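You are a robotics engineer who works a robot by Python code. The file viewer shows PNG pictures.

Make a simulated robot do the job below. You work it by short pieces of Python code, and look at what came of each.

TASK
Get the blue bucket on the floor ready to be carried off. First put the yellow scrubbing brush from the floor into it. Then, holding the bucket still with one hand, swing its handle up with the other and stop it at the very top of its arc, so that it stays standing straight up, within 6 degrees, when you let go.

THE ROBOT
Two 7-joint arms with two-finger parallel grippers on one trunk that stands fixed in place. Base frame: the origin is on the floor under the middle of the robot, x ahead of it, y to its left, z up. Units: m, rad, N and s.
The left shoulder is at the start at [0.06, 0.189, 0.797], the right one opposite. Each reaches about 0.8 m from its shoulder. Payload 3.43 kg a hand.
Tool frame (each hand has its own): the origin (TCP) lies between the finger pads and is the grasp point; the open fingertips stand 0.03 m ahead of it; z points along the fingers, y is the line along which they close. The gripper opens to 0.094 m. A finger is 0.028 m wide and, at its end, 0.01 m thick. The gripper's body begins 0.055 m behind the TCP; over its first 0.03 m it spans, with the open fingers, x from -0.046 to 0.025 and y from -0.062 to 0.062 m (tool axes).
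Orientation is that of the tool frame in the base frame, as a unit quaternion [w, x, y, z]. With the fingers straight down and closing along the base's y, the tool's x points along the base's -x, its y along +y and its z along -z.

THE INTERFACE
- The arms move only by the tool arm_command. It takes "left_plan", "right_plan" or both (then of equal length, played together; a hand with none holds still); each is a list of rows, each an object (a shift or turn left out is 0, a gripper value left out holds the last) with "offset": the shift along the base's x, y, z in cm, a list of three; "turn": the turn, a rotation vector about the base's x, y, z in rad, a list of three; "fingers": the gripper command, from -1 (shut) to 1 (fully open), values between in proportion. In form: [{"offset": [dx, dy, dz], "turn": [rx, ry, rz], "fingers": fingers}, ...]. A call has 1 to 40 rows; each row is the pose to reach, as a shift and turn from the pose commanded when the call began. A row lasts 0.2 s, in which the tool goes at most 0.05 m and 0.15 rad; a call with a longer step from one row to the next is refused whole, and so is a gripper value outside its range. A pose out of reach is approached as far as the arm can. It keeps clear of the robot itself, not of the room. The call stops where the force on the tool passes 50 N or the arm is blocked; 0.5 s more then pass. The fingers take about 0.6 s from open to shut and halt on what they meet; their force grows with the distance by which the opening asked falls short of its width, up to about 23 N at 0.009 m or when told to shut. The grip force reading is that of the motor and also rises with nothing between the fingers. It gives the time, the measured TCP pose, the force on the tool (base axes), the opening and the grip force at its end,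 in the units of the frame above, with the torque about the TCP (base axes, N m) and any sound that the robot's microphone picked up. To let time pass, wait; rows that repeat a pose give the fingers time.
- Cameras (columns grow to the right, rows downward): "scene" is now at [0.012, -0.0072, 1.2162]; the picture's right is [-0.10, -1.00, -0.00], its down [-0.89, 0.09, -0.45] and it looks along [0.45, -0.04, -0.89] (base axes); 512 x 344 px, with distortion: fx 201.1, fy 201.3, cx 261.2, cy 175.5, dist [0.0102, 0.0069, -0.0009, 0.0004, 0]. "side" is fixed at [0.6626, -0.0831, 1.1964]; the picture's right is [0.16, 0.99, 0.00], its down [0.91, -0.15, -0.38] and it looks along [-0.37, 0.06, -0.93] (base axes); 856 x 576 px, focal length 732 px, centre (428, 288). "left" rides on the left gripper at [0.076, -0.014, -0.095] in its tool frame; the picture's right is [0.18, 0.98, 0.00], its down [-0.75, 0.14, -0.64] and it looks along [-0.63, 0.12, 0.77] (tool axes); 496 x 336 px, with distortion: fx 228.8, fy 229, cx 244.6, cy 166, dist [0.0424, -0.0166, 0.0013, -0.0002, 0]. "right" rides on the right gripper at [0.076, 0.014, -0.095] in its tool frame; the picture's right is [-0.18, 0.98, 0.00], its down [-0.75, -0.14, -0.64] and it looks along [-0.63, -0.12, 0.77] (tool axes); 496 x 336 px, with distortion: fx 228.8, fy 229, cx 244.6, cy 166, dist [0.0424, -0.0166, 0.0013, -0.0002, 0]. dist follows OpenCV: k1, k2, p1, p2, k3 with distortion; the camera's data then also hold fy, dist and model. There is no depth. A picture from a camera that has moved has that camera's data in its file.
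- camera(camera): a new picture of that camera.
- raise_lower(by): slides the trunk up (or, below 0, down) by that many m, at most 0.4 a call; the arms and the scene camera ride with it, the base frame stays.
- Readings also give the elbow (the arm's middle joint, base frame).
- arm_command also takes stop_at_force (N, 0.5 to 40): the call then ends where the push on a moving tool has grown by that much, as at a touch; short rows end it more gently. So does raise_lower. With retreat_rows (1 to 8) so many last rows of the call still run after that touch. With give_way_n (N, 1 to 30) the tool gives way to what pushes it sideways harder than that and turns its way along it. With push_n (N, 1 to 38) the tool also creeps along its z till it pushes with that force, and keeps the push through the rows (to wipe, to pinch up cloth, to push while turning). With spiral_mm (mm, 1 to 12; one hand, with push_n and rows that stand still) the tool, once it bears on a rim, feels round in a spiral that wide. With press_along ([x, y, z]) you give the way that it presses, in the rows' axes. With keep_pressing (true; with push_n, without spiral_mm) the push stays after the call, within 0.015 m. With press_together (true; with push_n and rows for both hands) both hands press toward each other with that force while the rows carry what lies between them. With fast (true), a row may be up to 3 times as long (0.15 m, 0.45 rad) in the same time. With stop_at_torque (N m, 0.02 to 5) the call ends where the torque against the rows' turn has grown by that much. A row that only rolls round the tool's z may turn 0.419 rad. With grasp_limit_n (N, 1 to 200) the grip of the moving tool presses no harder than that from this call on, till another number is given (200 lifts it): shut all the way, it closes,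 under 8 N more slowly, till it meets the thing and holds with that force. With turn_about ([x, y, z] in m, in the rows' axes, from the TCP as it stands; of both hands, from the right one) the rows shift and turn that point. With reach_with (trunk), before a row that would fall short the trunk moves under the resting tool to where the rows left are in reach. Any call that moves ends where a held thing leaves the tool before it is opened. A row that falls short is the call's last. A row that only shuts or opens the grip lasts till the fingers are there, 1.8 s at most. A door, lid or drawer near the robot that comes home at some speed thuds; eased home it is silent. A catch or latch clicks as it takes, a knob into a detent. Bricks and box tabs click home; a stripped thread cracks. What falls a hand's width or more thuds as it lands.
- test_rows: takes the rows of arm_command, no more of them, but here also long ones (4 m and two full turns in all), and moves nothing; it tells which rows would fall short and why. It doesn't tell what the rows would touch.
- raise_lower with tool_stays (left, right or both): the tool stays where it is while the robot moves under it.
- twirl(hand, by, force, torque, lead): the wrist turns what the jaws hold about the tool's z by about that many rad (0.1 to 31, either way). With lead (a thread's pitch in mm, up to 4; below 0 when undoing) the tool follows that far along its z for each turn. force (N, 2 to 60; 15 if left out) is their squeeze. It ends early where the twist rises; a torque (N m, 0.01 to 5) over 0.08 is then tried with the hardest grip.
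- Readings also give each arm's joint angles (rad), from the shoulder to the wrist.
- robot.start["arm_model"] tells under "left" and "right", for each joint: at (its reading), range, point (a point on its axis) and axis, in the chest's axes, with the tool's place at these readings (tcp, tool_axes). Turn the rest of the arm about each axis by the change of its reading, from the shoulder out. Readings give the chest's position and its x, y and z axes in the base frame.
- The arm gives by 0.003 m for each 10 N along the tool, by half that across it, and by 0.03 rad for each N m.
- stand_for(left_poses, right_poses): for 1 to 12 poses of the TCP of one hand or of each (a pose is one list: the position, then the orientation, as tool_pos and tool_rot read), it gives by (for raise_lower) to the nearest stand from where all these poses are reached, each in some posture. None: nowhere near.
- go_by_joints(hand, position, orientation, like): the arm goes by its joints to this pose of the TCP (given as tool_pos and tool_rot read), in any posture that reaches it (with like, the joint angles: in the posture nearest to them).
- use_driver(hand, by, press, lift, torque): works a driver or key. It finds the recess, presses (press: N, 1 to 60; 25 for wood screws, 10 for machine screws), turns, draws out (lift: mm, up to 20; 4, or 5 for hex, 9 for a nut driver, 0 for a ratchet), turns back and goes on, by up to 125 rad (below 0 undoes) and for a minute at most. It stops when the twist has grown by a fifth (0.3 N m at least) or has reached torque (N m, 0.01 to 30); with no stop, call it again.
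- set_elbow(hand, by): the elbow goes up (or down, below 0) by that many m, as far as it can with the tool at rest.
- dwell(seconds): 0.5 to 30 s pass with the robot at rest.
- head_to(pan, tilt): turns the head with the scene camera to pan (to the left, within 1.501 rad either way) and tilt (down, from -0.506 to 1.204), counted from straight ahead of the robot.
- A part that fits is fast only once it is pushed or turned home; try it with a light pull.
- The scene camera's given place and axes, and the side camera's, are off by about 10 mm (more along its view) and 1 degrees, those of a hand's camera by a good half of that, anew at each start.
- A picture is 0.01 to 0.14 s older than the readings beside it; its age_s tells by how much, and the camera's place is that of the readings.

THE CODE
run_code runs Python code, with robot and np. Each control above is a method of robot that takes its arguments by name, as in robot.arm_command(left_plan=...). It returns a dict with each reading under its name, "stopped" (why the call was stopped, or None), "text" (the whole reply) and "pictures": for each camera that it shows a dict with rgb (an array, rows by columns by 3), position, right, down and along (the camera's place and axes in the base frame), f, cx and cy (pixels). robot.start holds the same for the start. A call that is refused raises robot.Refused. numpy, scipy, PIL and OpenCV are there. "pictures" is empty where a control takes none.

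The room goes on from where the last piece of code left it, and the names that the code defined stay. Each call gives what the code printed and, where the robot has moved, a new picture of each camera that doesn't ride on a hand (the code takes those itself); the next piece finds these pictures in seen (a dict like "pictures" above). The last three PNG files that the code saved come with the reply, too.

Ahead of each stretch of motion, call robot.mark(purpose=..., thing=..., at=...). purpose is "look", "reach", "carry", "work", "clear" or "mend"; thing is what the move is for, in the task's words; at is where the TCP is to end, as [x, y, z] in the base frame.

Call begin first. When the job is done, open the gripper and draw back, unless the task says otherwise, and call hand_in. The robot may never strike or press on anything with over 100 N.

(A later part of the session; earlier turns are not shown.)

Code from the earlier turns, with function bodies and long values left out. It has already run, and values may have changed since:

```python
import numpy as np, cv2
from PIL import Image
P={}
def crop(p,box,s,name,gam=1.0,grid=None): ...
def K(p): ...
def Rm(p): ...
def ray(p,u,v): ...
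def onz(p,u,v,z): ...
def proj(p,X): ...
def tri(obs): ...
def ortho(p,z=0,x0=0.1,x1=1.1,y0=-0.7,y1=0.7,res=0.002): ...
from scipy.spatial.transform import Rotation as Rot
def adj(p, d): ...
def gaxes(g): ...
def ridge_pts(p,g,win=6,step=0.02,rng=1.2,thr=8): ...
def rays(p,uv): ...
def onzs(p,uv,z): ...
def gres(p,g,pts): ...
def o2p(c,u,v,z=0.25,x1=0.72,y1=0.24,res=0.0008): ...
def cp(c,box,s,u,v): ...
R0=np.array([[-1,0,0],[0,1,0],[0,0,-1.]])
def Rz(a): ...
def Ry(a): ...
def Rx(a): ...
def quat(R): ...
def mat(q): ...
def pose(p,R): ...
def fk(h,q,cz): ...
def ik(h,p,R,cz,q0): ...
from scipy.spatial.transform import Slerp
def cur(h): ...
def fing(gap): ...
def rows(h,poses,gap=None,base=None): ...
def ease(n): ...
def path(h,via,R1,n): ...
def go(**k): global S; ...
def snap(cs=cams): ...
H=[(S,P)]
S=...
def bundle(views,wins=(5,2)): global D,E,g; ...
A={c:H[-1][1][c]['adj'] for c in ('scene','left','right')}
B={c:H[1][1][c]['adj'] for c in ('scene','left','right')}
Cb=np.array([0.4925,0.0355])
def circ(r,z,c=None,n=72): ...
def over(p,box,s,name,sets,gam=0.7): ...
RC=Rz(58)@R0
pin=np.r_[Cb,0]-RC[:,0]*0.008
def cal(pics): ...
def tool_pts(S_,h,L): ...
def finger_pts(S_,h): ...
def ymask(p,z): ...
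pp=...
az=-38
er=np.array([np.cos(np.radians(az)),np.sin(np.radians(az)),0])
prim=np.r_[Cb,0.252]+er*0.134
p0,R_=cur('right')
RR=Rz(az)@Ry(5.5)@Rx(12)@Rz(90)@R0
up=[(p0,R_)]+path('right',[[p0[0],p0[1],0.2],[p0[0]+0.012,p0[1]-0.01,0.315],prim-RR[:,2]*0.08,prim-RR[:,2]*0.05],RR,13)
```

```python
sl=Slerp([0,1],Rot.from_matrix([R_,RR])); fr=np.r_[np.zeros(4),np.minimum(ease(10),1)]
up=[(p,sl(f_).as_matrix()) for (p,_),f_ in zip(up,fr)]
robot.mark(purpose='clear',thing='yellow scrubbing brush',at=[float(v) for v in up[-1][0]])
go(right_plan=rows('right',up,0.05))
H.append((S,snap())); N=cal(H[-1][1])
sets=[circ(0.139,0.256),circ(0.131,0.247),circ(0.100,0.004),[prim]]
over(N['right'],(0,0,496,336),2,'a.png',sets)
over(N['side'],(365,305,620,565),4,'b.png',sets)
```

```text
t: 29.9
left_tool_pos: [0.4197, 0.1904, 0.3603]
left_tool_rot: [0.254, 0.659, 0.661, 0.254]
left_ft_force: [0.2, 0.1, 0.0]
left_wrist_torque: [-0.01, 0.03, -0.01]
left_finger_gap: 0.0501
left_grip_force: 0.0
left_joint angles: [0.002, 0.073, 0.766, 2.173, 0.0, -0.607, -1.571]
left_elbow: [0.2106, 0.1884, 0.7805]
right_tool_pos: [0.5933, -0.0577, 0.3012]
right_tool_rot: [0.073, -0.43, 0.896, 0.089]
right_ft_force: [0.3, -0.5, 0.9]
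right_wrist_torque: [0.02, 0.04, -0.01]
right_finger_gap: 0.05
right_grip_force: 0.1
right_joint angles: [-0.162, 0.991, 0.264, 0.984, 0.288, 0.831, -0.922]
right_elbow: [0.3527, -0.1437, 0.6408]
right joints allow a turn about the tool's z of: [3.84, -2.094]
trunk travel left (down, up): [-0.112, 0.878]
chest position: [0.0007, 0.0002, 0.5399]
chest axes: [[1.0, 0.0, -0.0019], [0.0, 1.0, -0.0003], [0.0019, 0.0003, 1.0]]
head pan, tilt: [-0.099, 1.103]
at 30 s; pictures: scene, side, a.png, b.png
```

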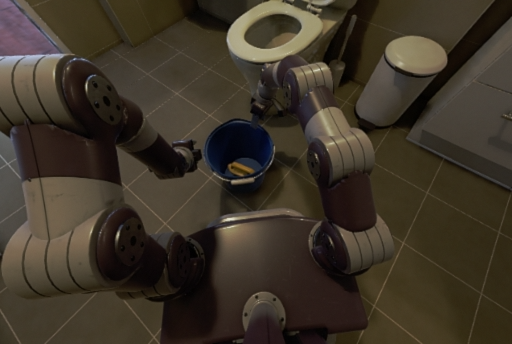

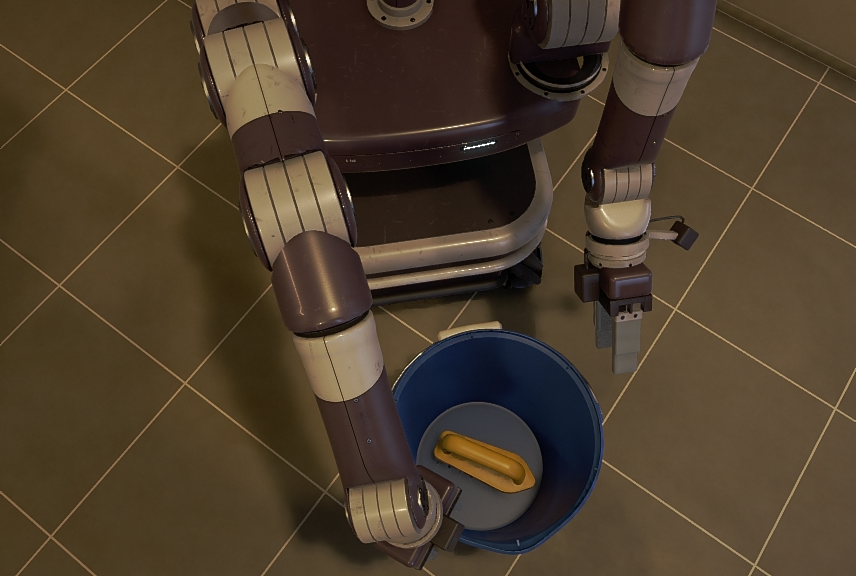

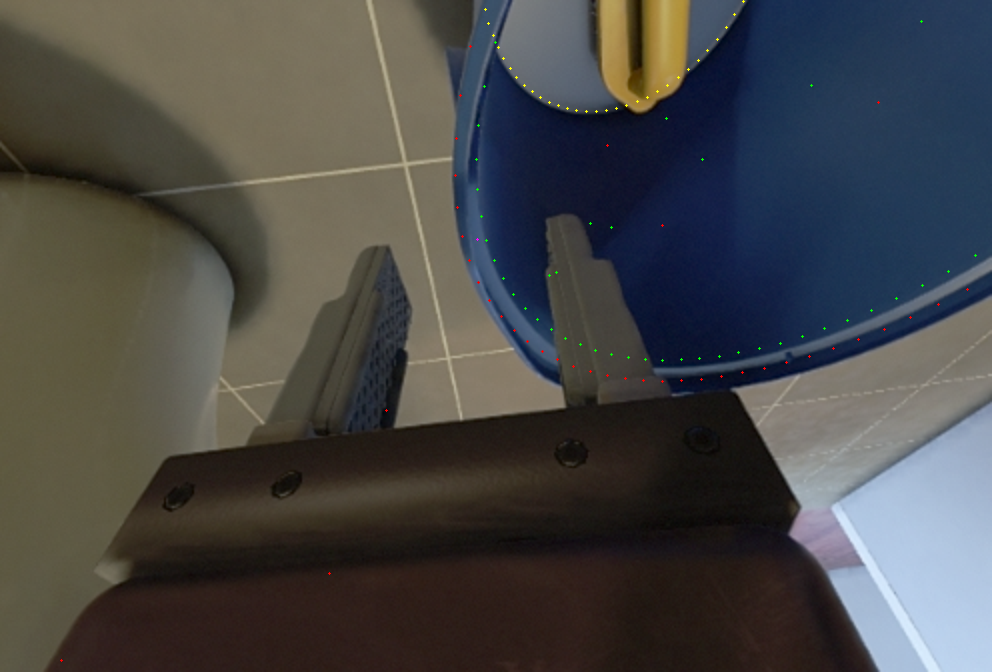

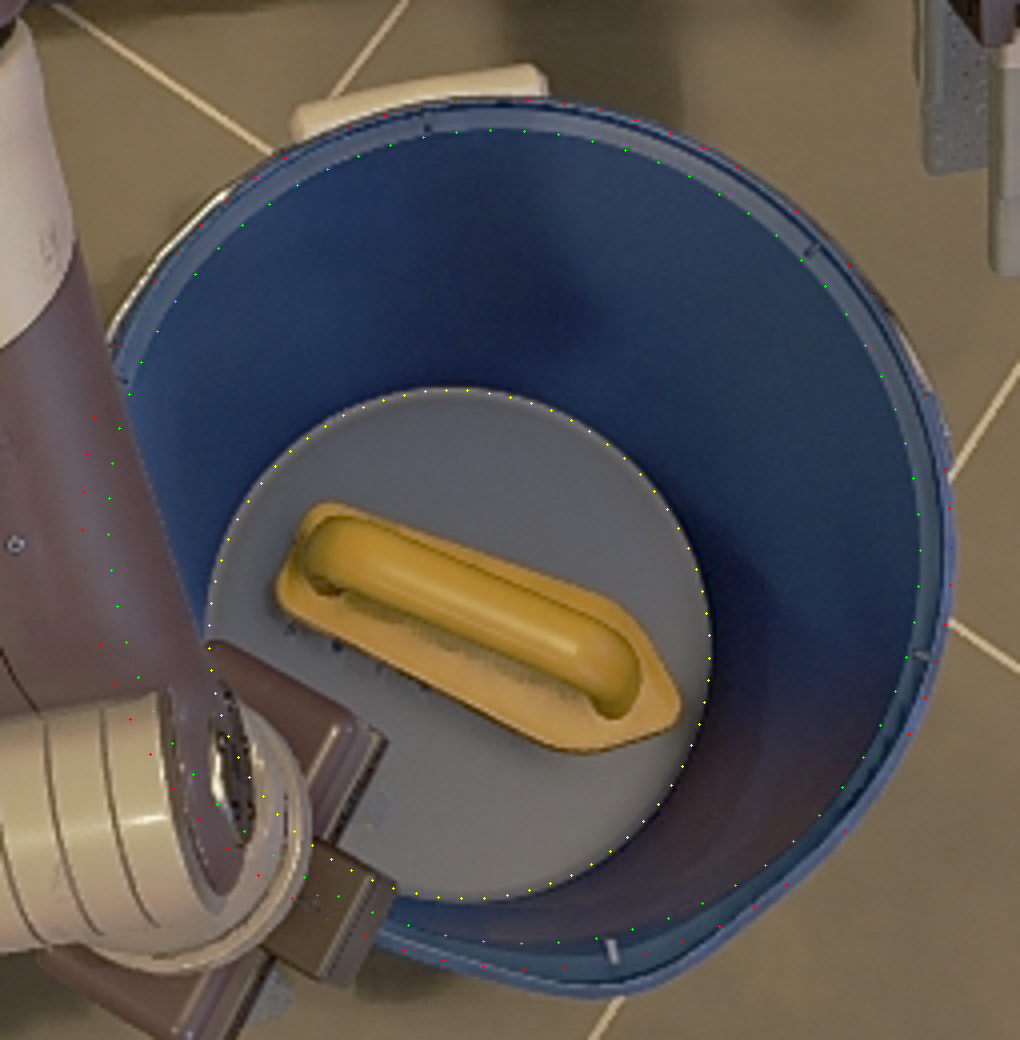

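```python
prim=np.r_[Cb,0.250]+er*0.135
robot.mark(purpose='reach',thing='blue bucket',at=[float(v) for v in prim])
pp=path('right',[prim],RR,4)
go(right_plan=rows('right',pp+[pp[-1]],[0.045,0.04,0.035,0.03,0]),grasp_limit_n=14)
H.append((S,snap())); N=cal(H[-1][1])
over(N['right'],(0,0,496,336),2,'a.png',sets)
over(N['side'],(365,305,620,565),4,'b.png',sets)
over(N['left'],(40,30,300,250),4,'c.png',sets)
```

```text
t: 32.2
left_tool_pos: [0.4197, 0.1904, 0.3602]
left_tool_rot: [0.254, 0.659, 0.661, 0.254]
left_ft_force: [-1.1, -0.5, 0.8]
left_wrist_torque: [-0.01, -0.01, 0.01]
left_finger_gap: 0.0501
left_grip_force: 0.0
left_joint angles: [0.002, 0.073, 0.766, 2.173, 0.0, -0.607, -1.571]
left_elbow: [0.2106, 0.1884, 0.7805]
right_tool_pos: [0.6, -0.0468, 0.2507]
right_tool_rot: [0.069, -0.431, 0.895, 0.089]
right_ft_force: [-0.7, 0.9, 0.3]
right_wrist_torque: [0.04, 0.05, -0.2]
right_finger_gap: 0.0131
right_grip_force: 13.9
right_joint angles: [-0.18, 1.157, 0.239, 0.864, 0.29, 0.813, -0.909]
right_elbow: [0.3595, -0.1345, 0.5967]
right joints allow a turn about the tool's z of: [3.84, -2.094]
trunk travel left (down, up): [-0.112, 0.878]
chest position: [0.0007, 0.0002, 0.5399]
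chest axes: [[1.0, 0.0, -0.0019], [0.0, 1.0, -0.0003], [0.0019, 0.0003, 1.0]]
head pan, tilt: [-0.099, 1.103]
at 32 s; pictures: scene, side, a.png, b.png, c.png
```

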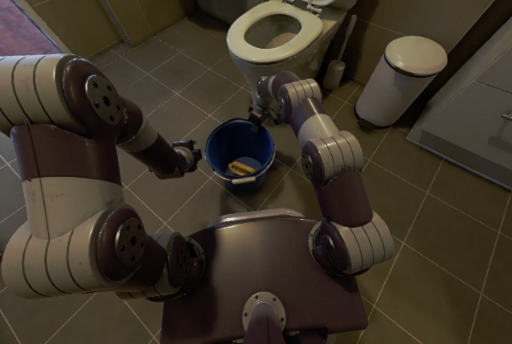

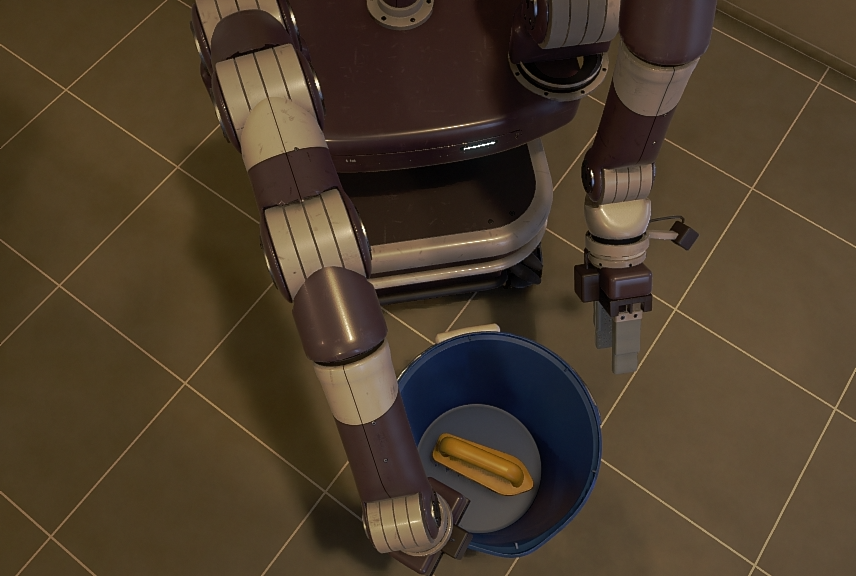

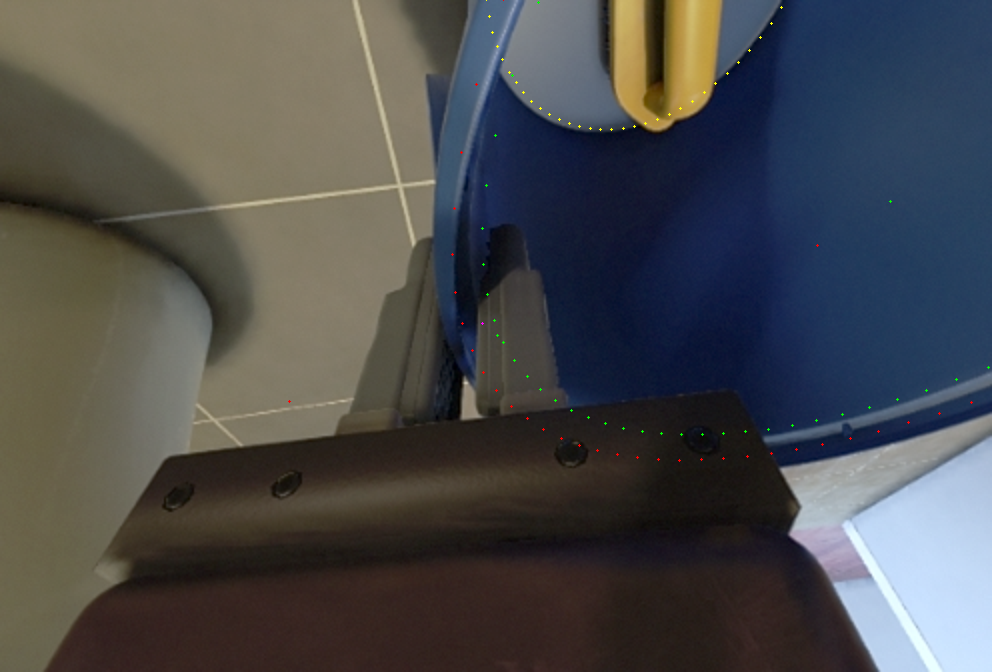

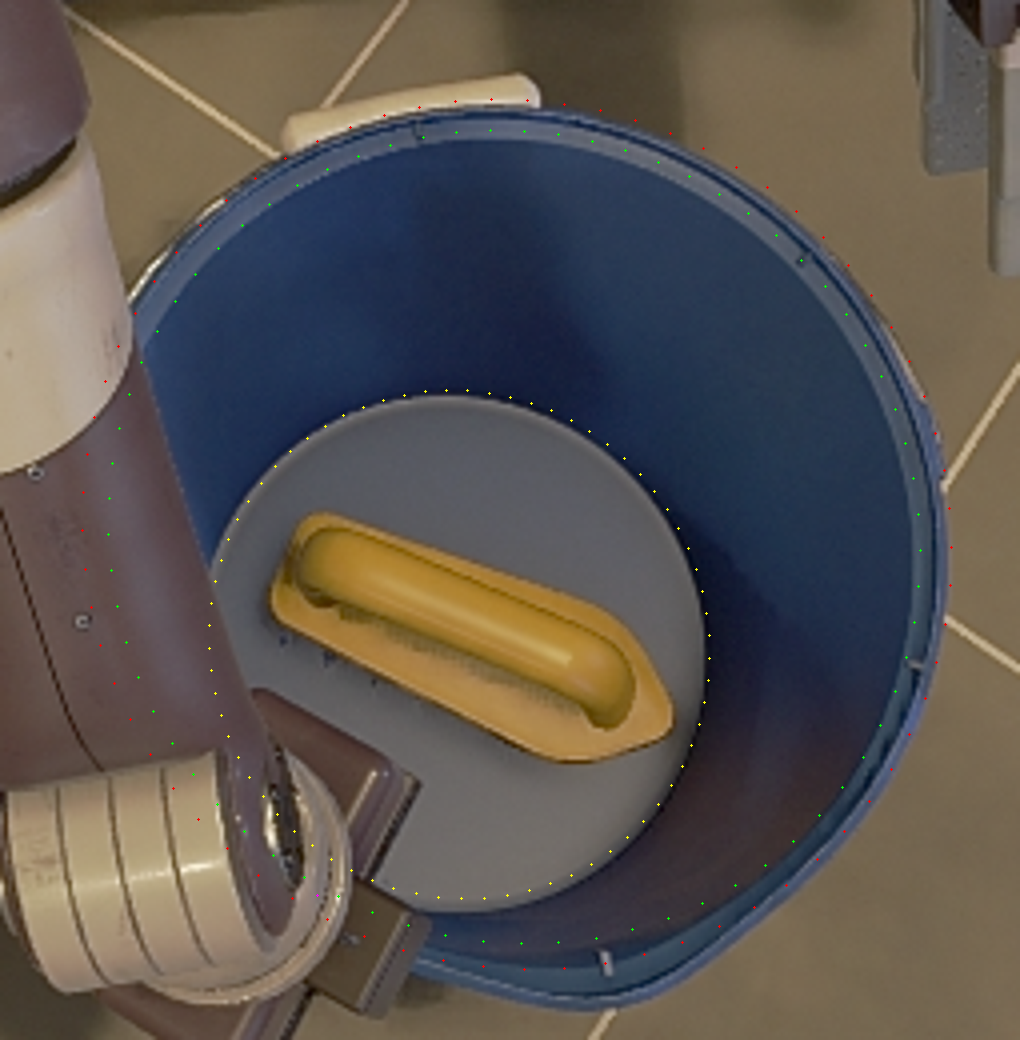

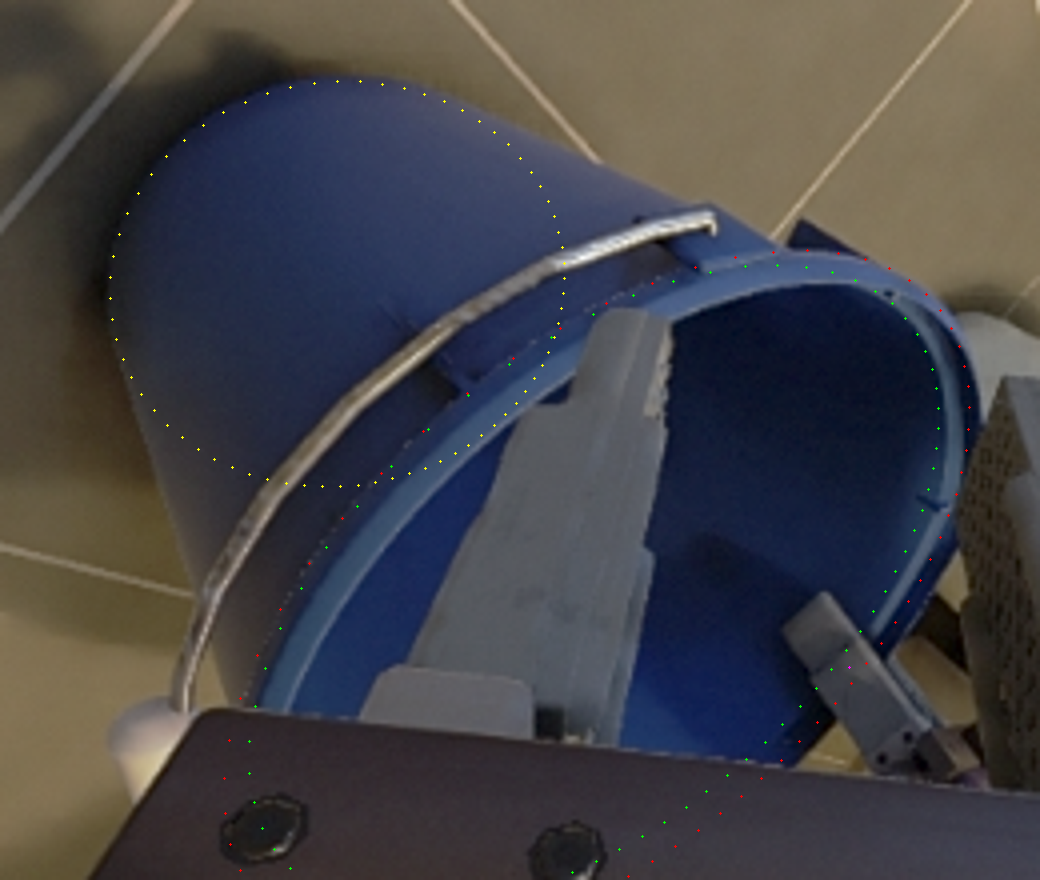

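```python
yaw=1.6; ex=Rz(yaw)[:,0]; ey=Rz(yaw)[:,1]; ez=np.array([0,0,1.]); zp=0.2464
def Gc(th,rho,C): return np.r_[C,zp]+rho*(-np.cos(np.radians(th))*ex+np.sin(np.radians(th))*ez)
def gripset(G,rg=0.0095,hl=0.045):
    a=np.linspace(0,2*np.pi,24)
    return np.vstack([G+ey*y+rg*(np.outer(np.cos(a),ex)+np.outer(np.sin(a),ez)) for y in(-hl,0,hl)])
G=Gc(-3.2,0.1455,Cb); print(G)
N4=cal(H[4][1]); ims=[]
for p,w in [(A['side'],45),(A['scene'],18),(A['left'],30),(B['left'],36),(N4['right'],30),(P['scene']['adj'],15)]:
    u,v=proj(p,G)[0].astype(int)
    if p is A['left']: v-=15
    over(p,(u-w,v-w,u+w,v+w),540/(2*w),'t.png',[gripset(G),circ(0.1405,0.255,n=200)]); ims.append(np.array(Image.open('t.png')))
Image.fromarray(np.vstack([np.hstack(ims[:3]),np.hstack(ims[3:])])).save('a.png')
import os; os.remove('t.png')
for a,b in [((428,126),(419,135)),((812,249),(803,258)),((922,656),(914,665)),((612,951),(605,961))]:
    print(onz(N['side'],365+b[0]/4,305+b[1]/4,0.25)-onz(N['side'],365+a[0]/4,305+a[1]/4,0.25))
```

```text
[0.3473 0.0314 0.2383]
[ 0.0027 -0.0036  0.    ]
[ 0.0026 -0.0037  0.    ]
[ 0.0023 -0.0032  0.    ]
[ 0.0025 -0.0027  0.    ]
at 32 s; pictures: a.png
```

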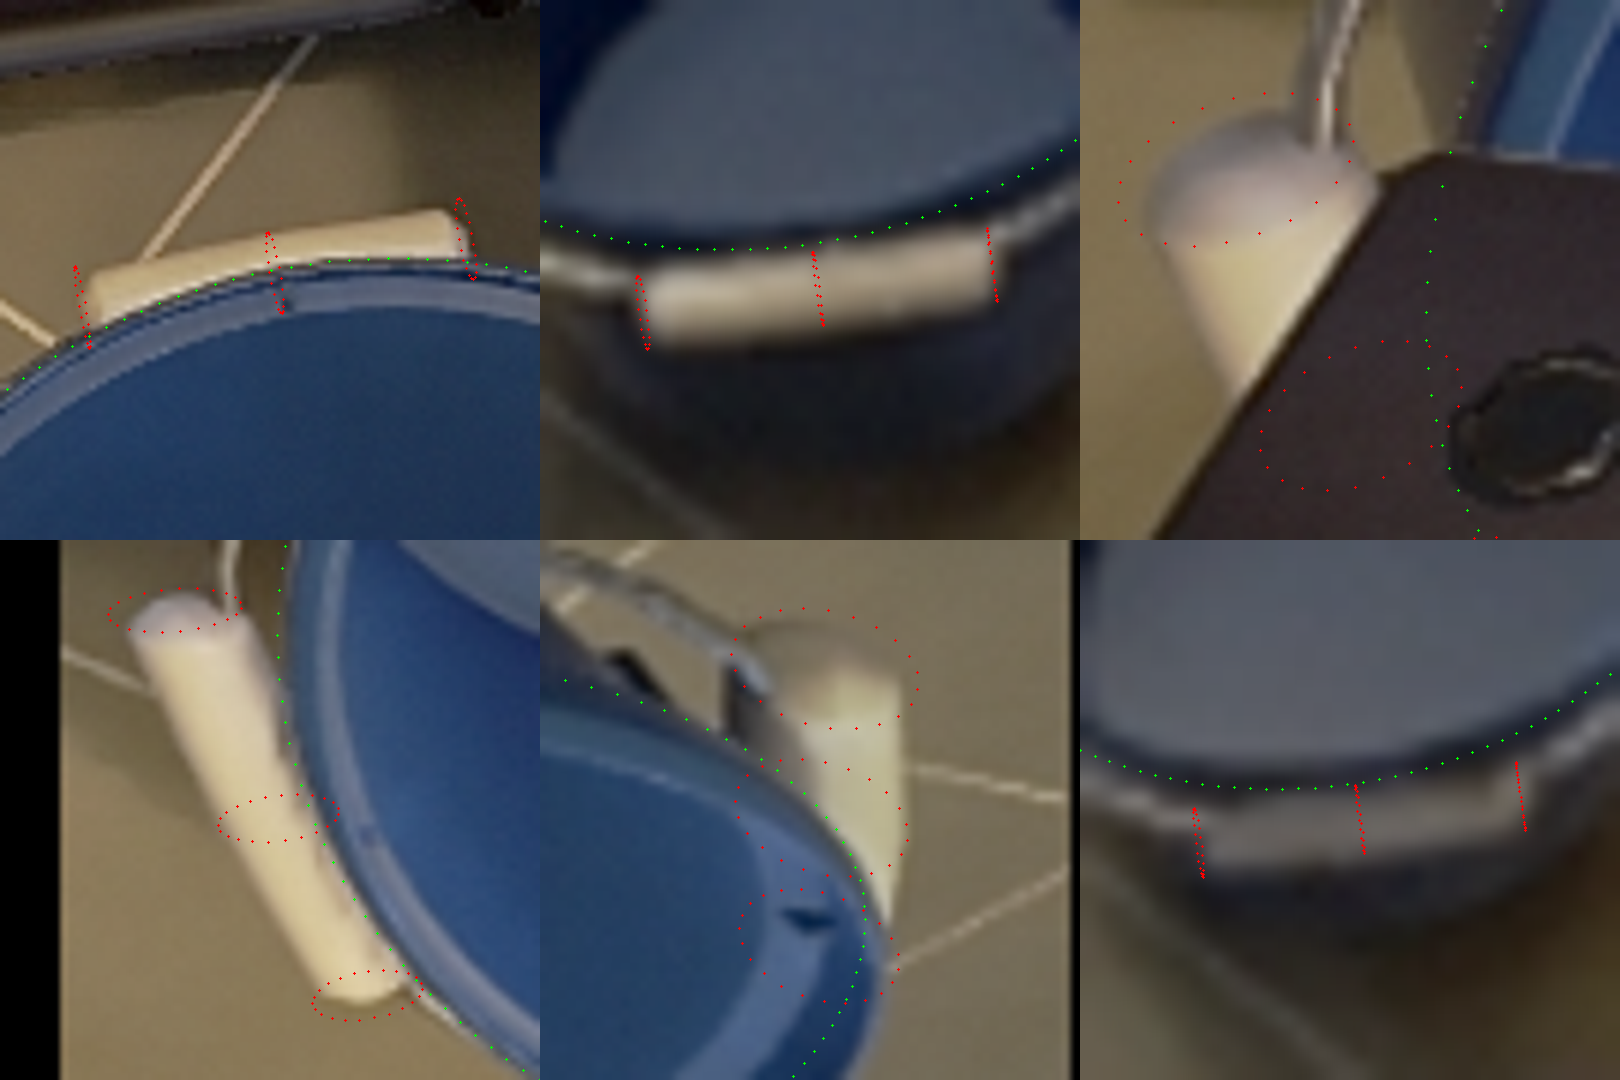

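```python
C1=Cb+[0.0025,-0.0033]; rho=0.1445; rg=0.009; th0=-3.2
tilt=42; lean=15; yo=0.022
RH=Rz(yaw)@Ry(-tilt)@Rx(-lean)@Rz(-90)@R0
ea=np.sin(np.radians(tilt))*ex-np.cos(np.radians(tilt))*ez; es=np.cos(np.radians(tilt))*ex+np.sin(np.radians(tilt))*ez
def tcp_for(th,a,s): return Gc(th,rho,C1)+ey*yo+ea*a+es*s-RH[:,2]*0.03
print(RH)
pre=tcp_for(th0,-0.022,0.012)
app=path('left',[[0.35,0.15,0.335],pre-ea*0.025+ey*0.01,pre],RH,9)
for p,_ in app: print(p)
rest=[(tcp_for(th0,0.008,0.012),RH),(tcp_for(12,0.008,0.019),RH)]+[(tcp_for(t,0.02,0),RH) for t in np.arange(25,91,13)]
q=np.array(S['left_joint angles'])
for p,R in [app[-1]]+rest:
    q,e=ik('left',p,R,0.54,q); print(p,q,round(e,4))
print(robot.test_rows(left_plan=rows('left',app+rest))['text'])
```

```text
[[ 0.1461  0.7429  0.6533]
 [ 0.9704  0.0207 -0.2407]
 [-0.1923  0.6691 -0.7178]]
[0.412  0.1858 0.3574]
[0.3968 0.1763 0.3517]
[0.3751 0.1606 0.3429]
[0.355 0.143 0.334]
[0.3377 0.1228 0.3248]
[0.3247 0.0996 0.3154]
[0.3174 0.0757 0.3028]
[0.3199 0.0617 0.2909]
[0.3248 0.0572 0.2842]
[0.3248 0.0572 0.2842] [-0.564   0.2107  1.1125  2.0975  0.1694 -1.0442 -1.2241] 0.0
[0.3448 0.0578 0.262 ] [-0.4986  0.3112  1.1222  1.9799  0.1174 -1.0393 -1.2457] 0.0
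[0.353  0.058  0.3047] [-0.4757  0.1668  1.019   2.1126  0.1068 -0.9258 -1.2669] 0.0
[0.3573 0.0581 0.3141] [-0.4644  0.1401  0.9902  2.1324  0.0997 -0.8904 -1.2736] 0.0
[0.3743 0.0586 0.342 ] [-0.4235  0.0722  0.9001  2.1667  0.0706 -0.7674 -1.2911] 0.0
[0.3973 0.0592 0.3654] [-0.3777  0.0413  0.8187  2.1536  0.0286 -0.6421 -1.296 ] 0.0
[0.4248 0.06   0.3829] [-0.3331  0.0499  0.7511  2.1007 -0.0275 -0.5302 -1.2814] 0.0
[0.4557 0.0609 0.3939] [-0.2932  0.0955  0.6948  2.0202 -0.098  -0.4399 -1.2451] 0.0
[0.4882 0.0618 0.3976] [-0.2595  0.1725  0.644   1.9246 -0.1796 -0.3728 -1.1906] 0.0
left hand would fall short: row 7, 8, 9, 10 (row 7: the arm would meet the robot's body; short by 0.017 m and 0.017 rad; another posture of the arm reaches the last pose; with reach_with the robot looks for a place from which the rows are in reach)
at 32 s; pictures: scene, side
```

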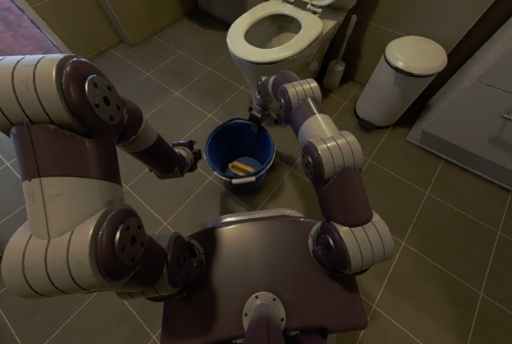

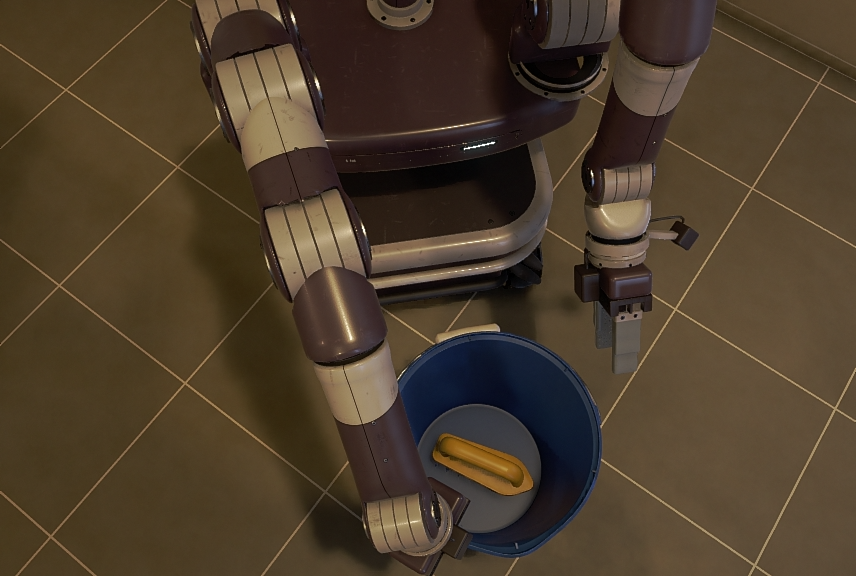

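```python
def setH(t,l):
    global RH,ea,es,tilt,lean
    tilt,lean=t,l
    RH=Rz(yaw)@Ry(-tilt)@Rx(-lean)@Rz(-90)@R0
    ea=np.sin(np.radians(tilt))*ex-np.cos(np.radians(tilt))*ez; es=np.cos(np.radians(tilt))*ex+np.sin(np.radians(tilt))*ez
for t,l in [(38,15),(35,15),(32,15),(42,25),(39,25),(36,25),(45,35),(40,35)]:
    setH(t,l)
    pre=tcp_for(th0,-0.012,0.014)
    app=path('left',[[0.365,0.13,0.335],pre-ea*0.01+ez*0.02+ey*0.01,pre],RH,9)
    rest=[(tcp_for(th0,0.008,0.014),RH),(tcp_for(12,0.008,0.019),RH)]+[(tcp_for(t,0.02,0),RH) for t in np.arange(25,91,13)]
    print(t,l,pre-RH[:,2]*0.205,robot.test_rows(left_plan=rows('left',app+rest))['text'][:150])
```

```text
38 15 [0.2124 0.1072 0.4353] every row is in reach
35 15 [0.2229 0.1075 0.4421] every row is in reach
32 15 [0.2337 0.1078 0.4484] every row is in reach
42 25 [0.2073 0.1455 0.4149] every row is in reach
39 25 [0.2167 0.1458 0.422 ] every row is in reach
36 25 [0.2265 0.1461 0.4286] every row is in reach
45 35 [0.2118 0.1811 0.3928] every row is in reach
40 35 [0.2257 0.1815 0.404 ] every row is in reach
at 32 s; pictures: scene, side
```

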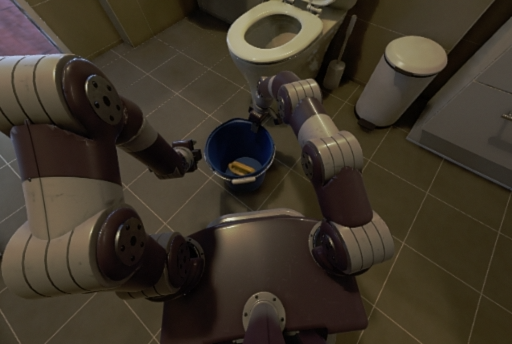

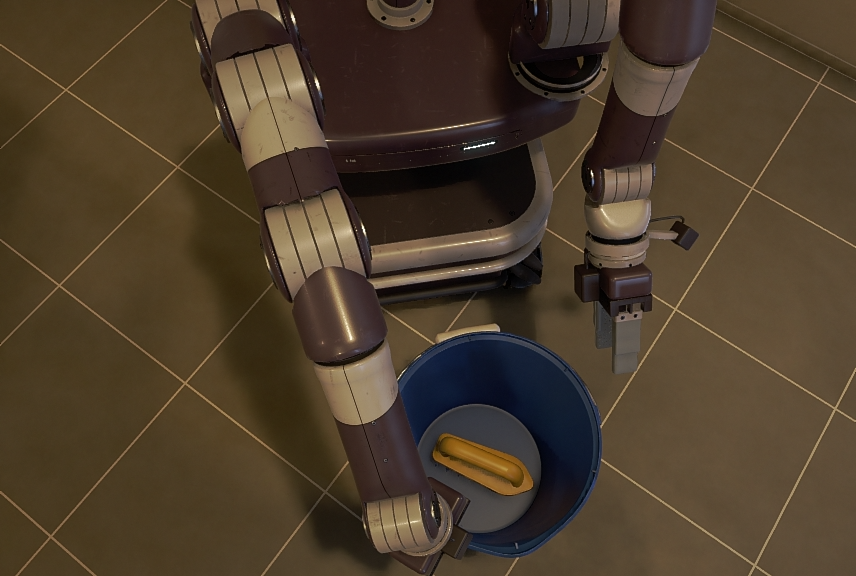

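```python
setH(40,24); yo=0.018
pre=tcp_for(th0,-0.014,0.014)
app=path('left',[[0.365,0.13,0.335],pre-ea*0.008+ez*0.02+ey*0.01,pre],RH,9)
t_=robot.test_rows(left_plan=rows('left',app))['text']; print(t_)
if t_.startswith('every'):
    robot.mark(purpose='reach',thing="bucket's handle",at=[float(v) for v in tcp_for(th0,0.008,0.014)])
    go(left_plan=rows('left',app,0.058))
    H.append((S,snap())); N=cal(H[-1][1]); print(pre)
    sets=[gripset(Gc(th0,rho,C1),0.009,0.043),circ(0.1405,0.255,C1,200),finger_pts(S,'left')]
    over(N['left'],(100,0,400,240),4,'a.png',sets)
    over(N['side'],(420,240,580,380),6,'b.png',sets)
```

```text
every row is in reach
t: 34.5
left_tool_pos: [0.3354, 0.0582, 0.281]
left_tool_rot: [0.373, 0.692, 0.61, 0.103]
left_ft_force: [0.0, 0.3, 0.5]
left_wrist_torque: [0.0, -0.01, 0.02]
left_finger_gap: 0.0577
left_grip_force: 0.1
left_joint angles: [-0.328, 0.26, 1.093, 2.079, -0.201, -1.08, -1.201]
left_elbow: [0.2537, 0.1224, 0.6944]
right_tool_pos: [0.5999, -0.047, 0.2507]
right_tool_rot: [0.07, -0.431, 0.895, 0.089]
right_ft_force: [1.2, -0.7, 0.6]
right_wrist_torque: [0.08, 0.15, -0.05]
right_finger_gap: 0.0131
right_grip_force: 13.5
right_joint angles: [-0.18, 1.155, 0.241, 0.867, 0.288, 0.808, -0.908]
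right_elbow: [0.3608, -0.1328, 0.5975]
left joints allow a turn about the tool's z of: [1.745, -4.189]
trunk travel left (down, up): [-0.112, 0.878]
chest position: [0.0007, -0.0, 0.5399]
chest axes: [[1.0, 0.0, -0.0019], [0.0, 1.0, -0.0001], [0.0019, 0.0001, 1.0]]
head pan, tilt: [-0.099, 1.103]
[0.3341 0.0579 0.2791]
at 34 s; pictures: scene, side, a.png, b.png
```

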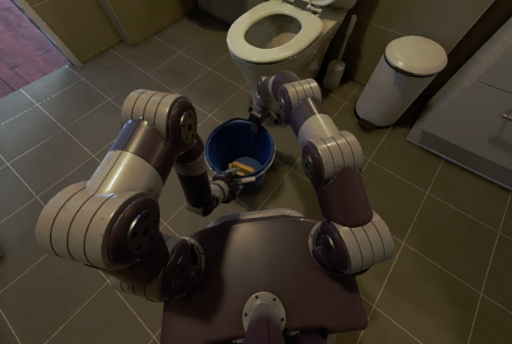

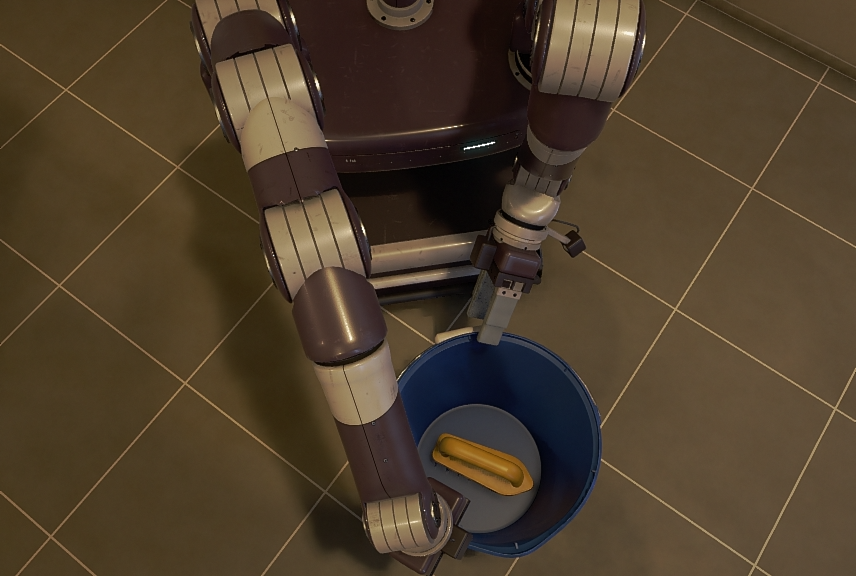

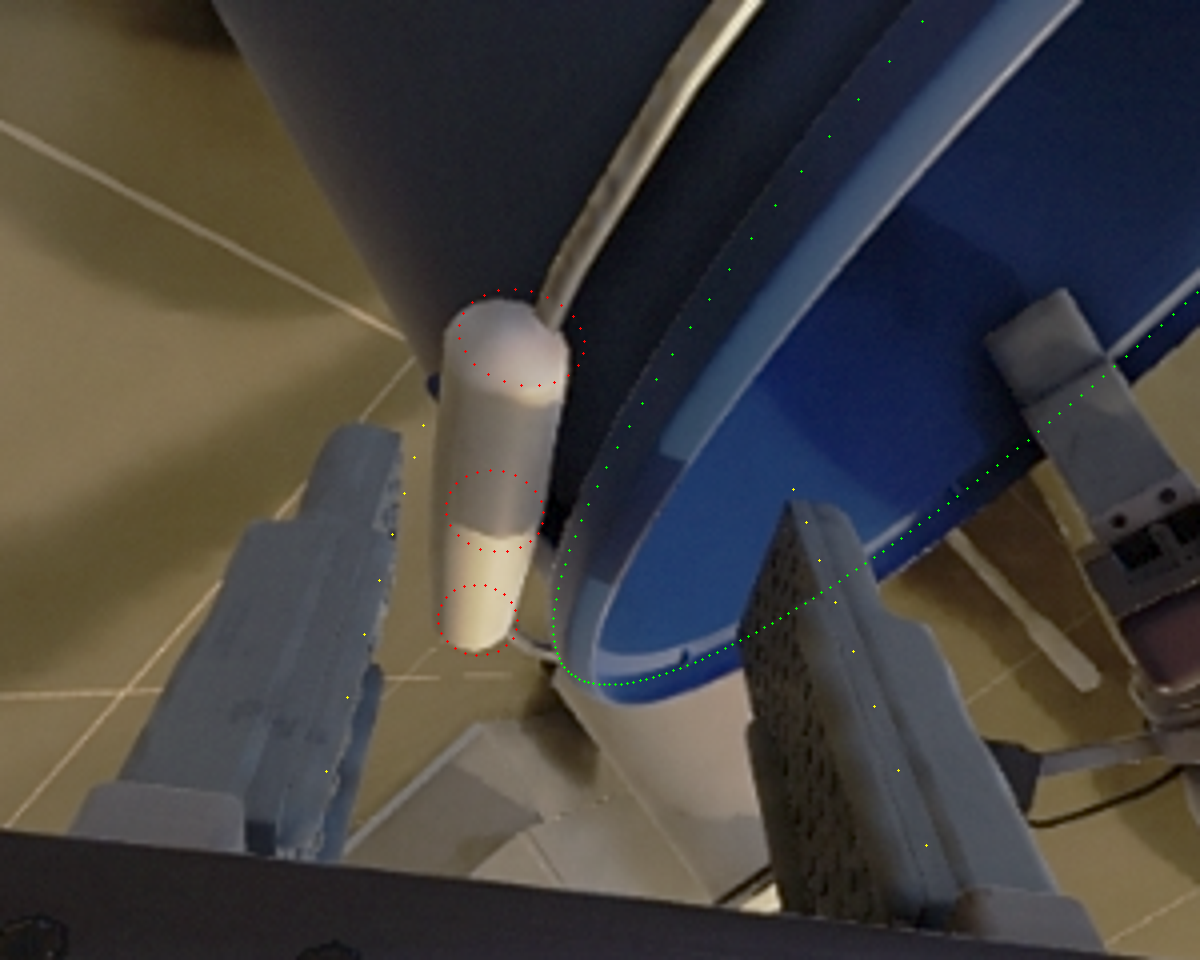

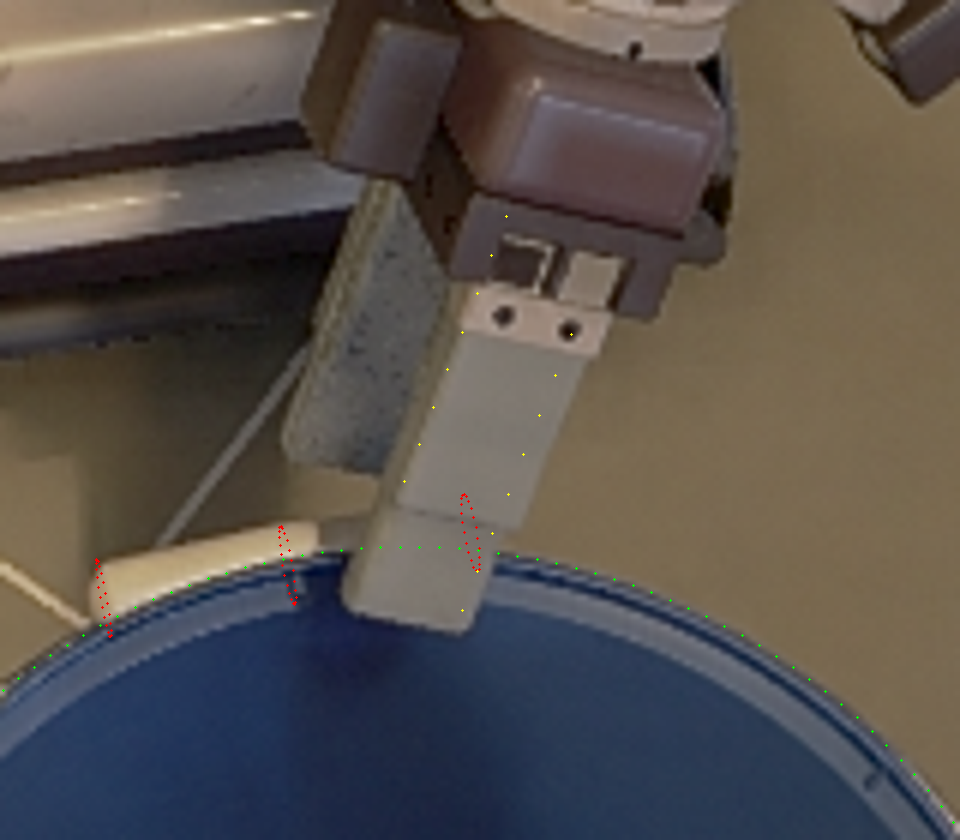

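```python
C1=Cb+[0.0015,-0.0033]
wp=[(th0,-0.007,0.0135,.058),(th0,0.002,0.0135,.058),(th0,0.008,0.014,.058),(-2,0.008,0.020,.058),(2,0.008,0.020,.058),(6,0.008,0.020,.058),(10,0.008,0.020,.058),(14,0.009,0.020,.058),(18,0.013,0.016,.050),(22,0.018,0.009,.036),(25,0.022,0.003,.026)]
pp=[(tcp_for(t,a,s),RH) for t,a,s,_ in wp]
robot.mark(purpose='work',thing="bucket's handle",at=[float(v) for v in tcp_for(90,0.022,0)])
go(left_plan=rows('left',pp+[pp[-1]],[w[3] for w in wp]+[0]),stop_at_force=8,grasp_limit_n=6)
H.append((S,snap())); N=cal(H[-1][1]); print(pp[-1][0])
sets=[gripset(Gc(26,rho,C1),0.009,0.043),circ(0.1405,0.255,C1,200),finger_pts(S,'left')]
over(N['left'],(100,0,400,240),4,'a.png',sets)
over(N['side'],(420,240,580,380),6,'b.png',sets)
```

```text
t: 40.3
left_tool_pos: [0.3613, 0.0576, 0.3127]
left_tool_rot: [0.372, 0.692, 0.61, 0.104]
left_ft_force: [-1.9, 0.4, 0.9]
left_wrist_torque: [-0.01, 0.0, 0.03]
left_finger_gap: 0.0224
left_grip_force: 5.3
left_joint angles: [-0.281, 0.171, 0.972, 2.129, -0.264, -0.922, -1.171]
left_elbow: [0.2385, 0.136, 0.7287]
right_tool_pos: [0.5999, -0.047, 0.2508]
right_tool_rot: [0.072, -0.428, 0.897, 0.088]
right_ft_force: [3.1, -0.6, 0.3]
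right_wrist_torque: [0.05, 0.03, -0.2]
right_finger_gap: 0.0131
right_grip_force: 13.9
right_joint angles: [-0.18, 1.15, 0.244, 0.871, 0.291, 0.801, -0.908]
right_elbow: [0.3622, -0.1355, 0.5951]
left joints allow a turn about the tool's z of: [1.92, -4.189]
trunk travel left (down, up): [-0.112, 0.878]
chest position: [0.0007, -0.0, 0.5399]
chest axes: [[1.0, 0.0, -0.0019], [0.0, 1.0, 0.0], [0.0019, 0.0, 1.0]]
head pan, tilt: [-0.099, 1.103]
[0.3611 0.0587 0.3135]
at 40 s; pictures: scene, side, a.png, b.png
```

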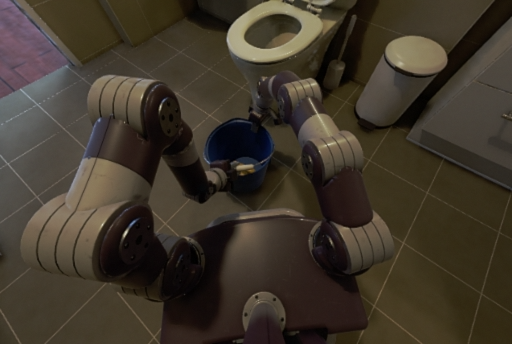

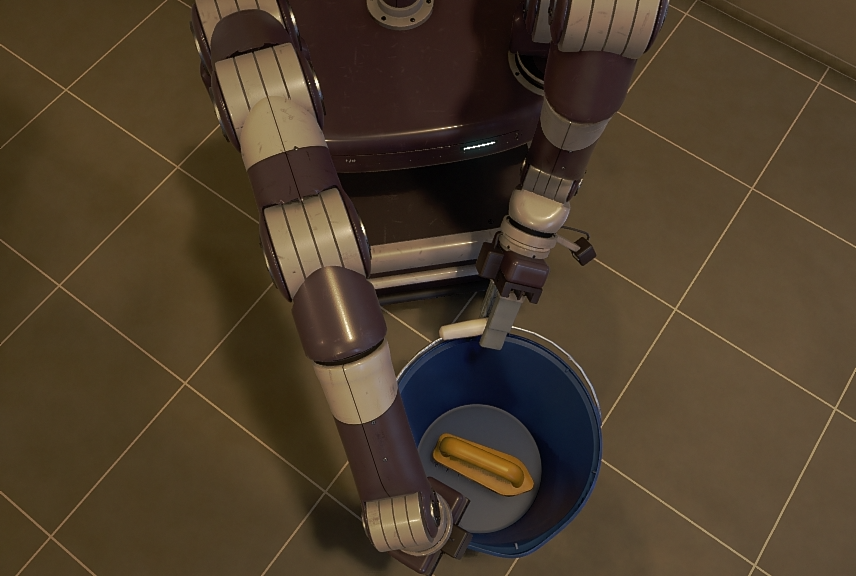

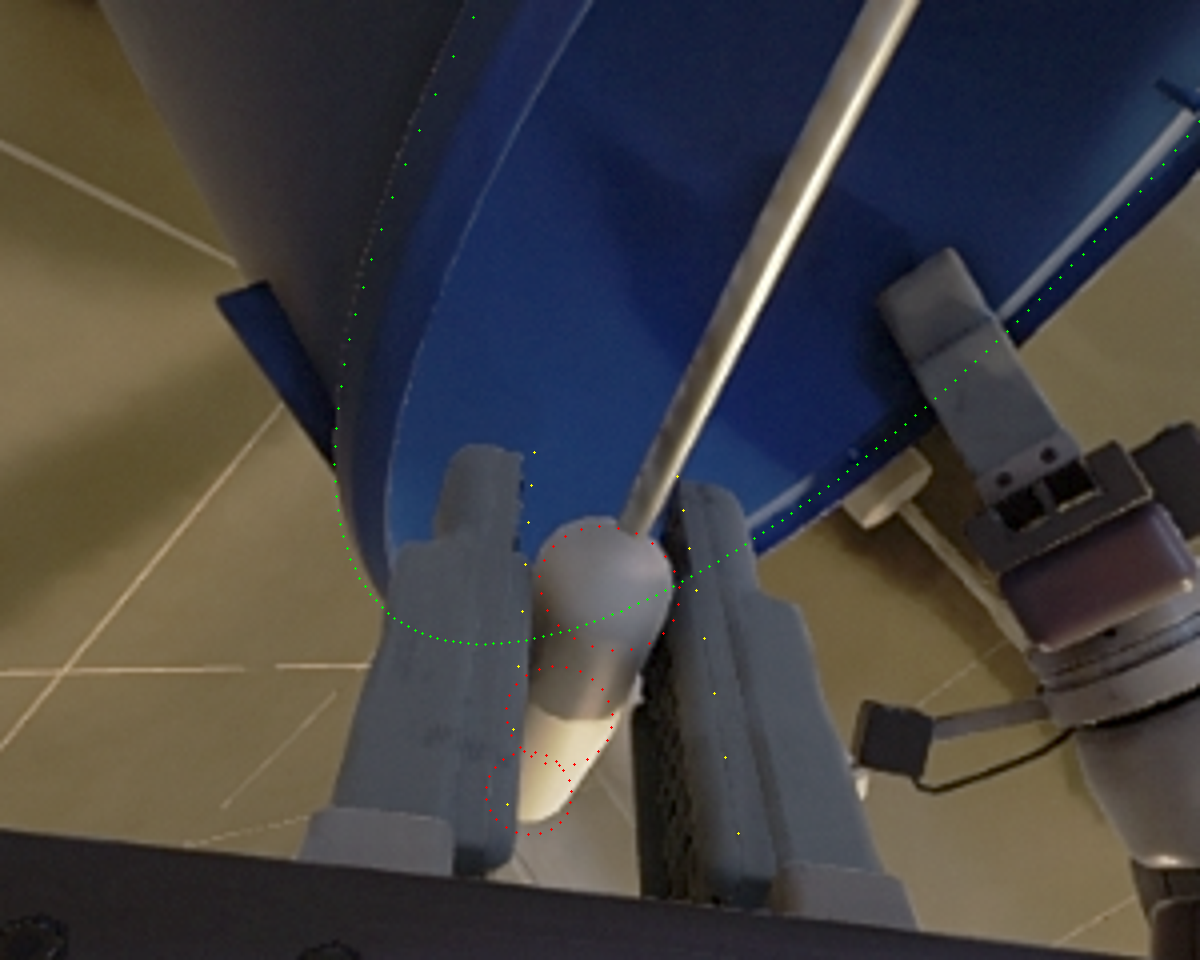

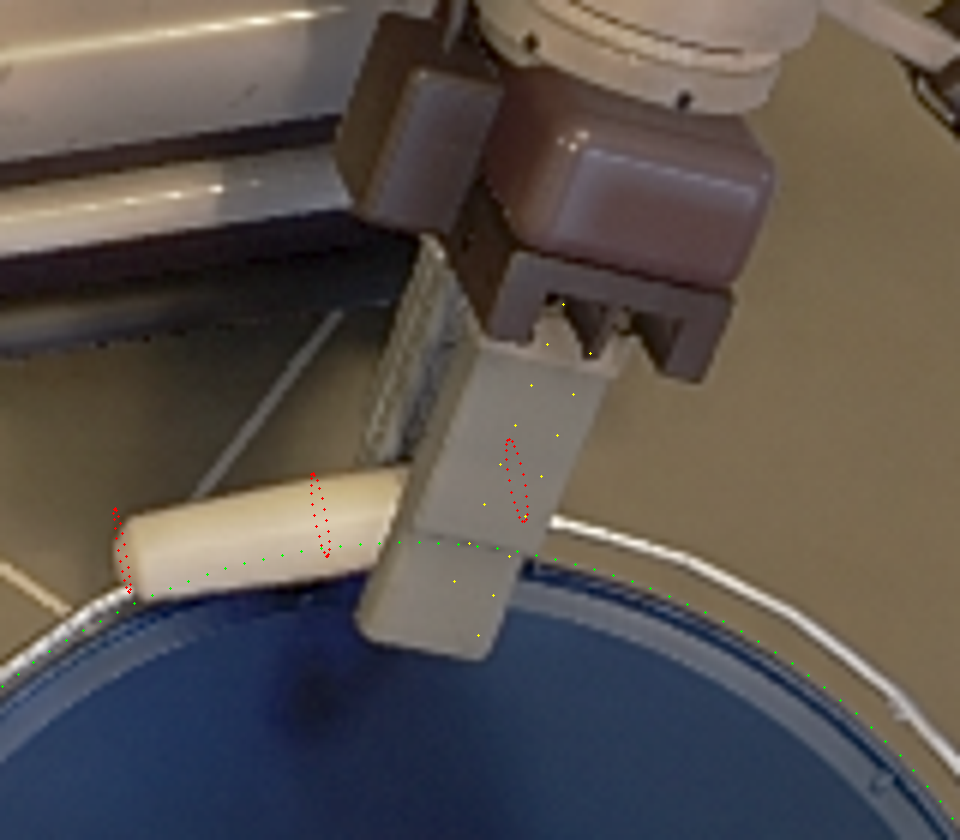

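```python
pl,Rl=cur('left')
pp=[(pl+Gc(26+64*s,rho,C1)-Gc(26,rho,C1),Rl) for s in ease(16)]
t_=robot.test_rows(left_plan=rows('left',pp))['text']; print(t_)
if t_.startswith('every'):
    robot.mark(purpose='work',thing="bucket's handle",at=[float(v) for v in pp[-1][0]])
    go(left_plan=rows('left',pp))
    H.append((S,snap())); N=cal(H[-1][1]); print(pp[-1][0])
def wire(th,C,r=0.1455):
    a=np.linspace(0,np.pi,50); u=(Gc(th,1,C)-Gc(th,0,C))
    return Gc(th,0,C)+r*(np.outer(np.cos(a),ey)+np.outer(np.sin(a),u))
C2=Cb+[0.0025,-0.0033]
sets=[gripset(Gc(90,rho,C2),0.009,0.043),circ(0.131,0.247,C2,100),wire(90,C2),circ(0.100,0.004,C2)]
over(N['left'],(0,0,496,336),2,'a.png',[sets[0],sets[2]])
over(N['side'],(365,305,620,565),4,'b.png',sets)
over(N['scene'],(190,85,300,205),8,'c.png',sets)
```

```text
every row is in reach
t: 43.8
left_tool_pos: [0.4902, 0.0604, 0.3935]
left_tool_rot: [0.373, 0.692, 0.609, 0.105]
left_ft_force: [0.2, 2.0, -1.4]
left_wrist_torque: [0.0, 0.04, 0.0]
left_finger_gap: 0.0224
left_grip_force: 6.2
left_joint angles: [-0.157, 0.251, 0.565, 1.951, -0.689, -0.475, -0.794]
left_elbow: [0.2357, 0.1579, 0.7774]
right_tool_pos: [0.5996, -0.047, 0.2507]
right_tool_rot: [0.072, -0.431, 0.895, 0.089]
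right_ft_force: [0.0, -2.1, -0.2]
right_wrist_torque: [0.08, 0.11, 0.06]
right_finger_gap: 0.0131
right_grip_force: 13.3
right_joint angles: [-0.18, 1.148, 0.246, 0.873, 0.293, 0.801, -0.915]
right_elbow: [0.3629, -0.1352, 0.5989]
left joints allow a turn about the tool's z of: [2.967, -3.84]
trunk travel left (down, up): [-0.112, 0.878]
chest position: [0.0009, 0.0001, 0.5399]
chest axes: [[1.0, 0.0, -0.0022], [0.0, 1.0, -0.0002], [0.0022, 0.0002, 1.0]]
head pan, tilt: [-0.099, 1.103]
[0.4911 0.0612 0.3939]
at 44 s; pictures: scene, side, a.png, b.png, c.png
```

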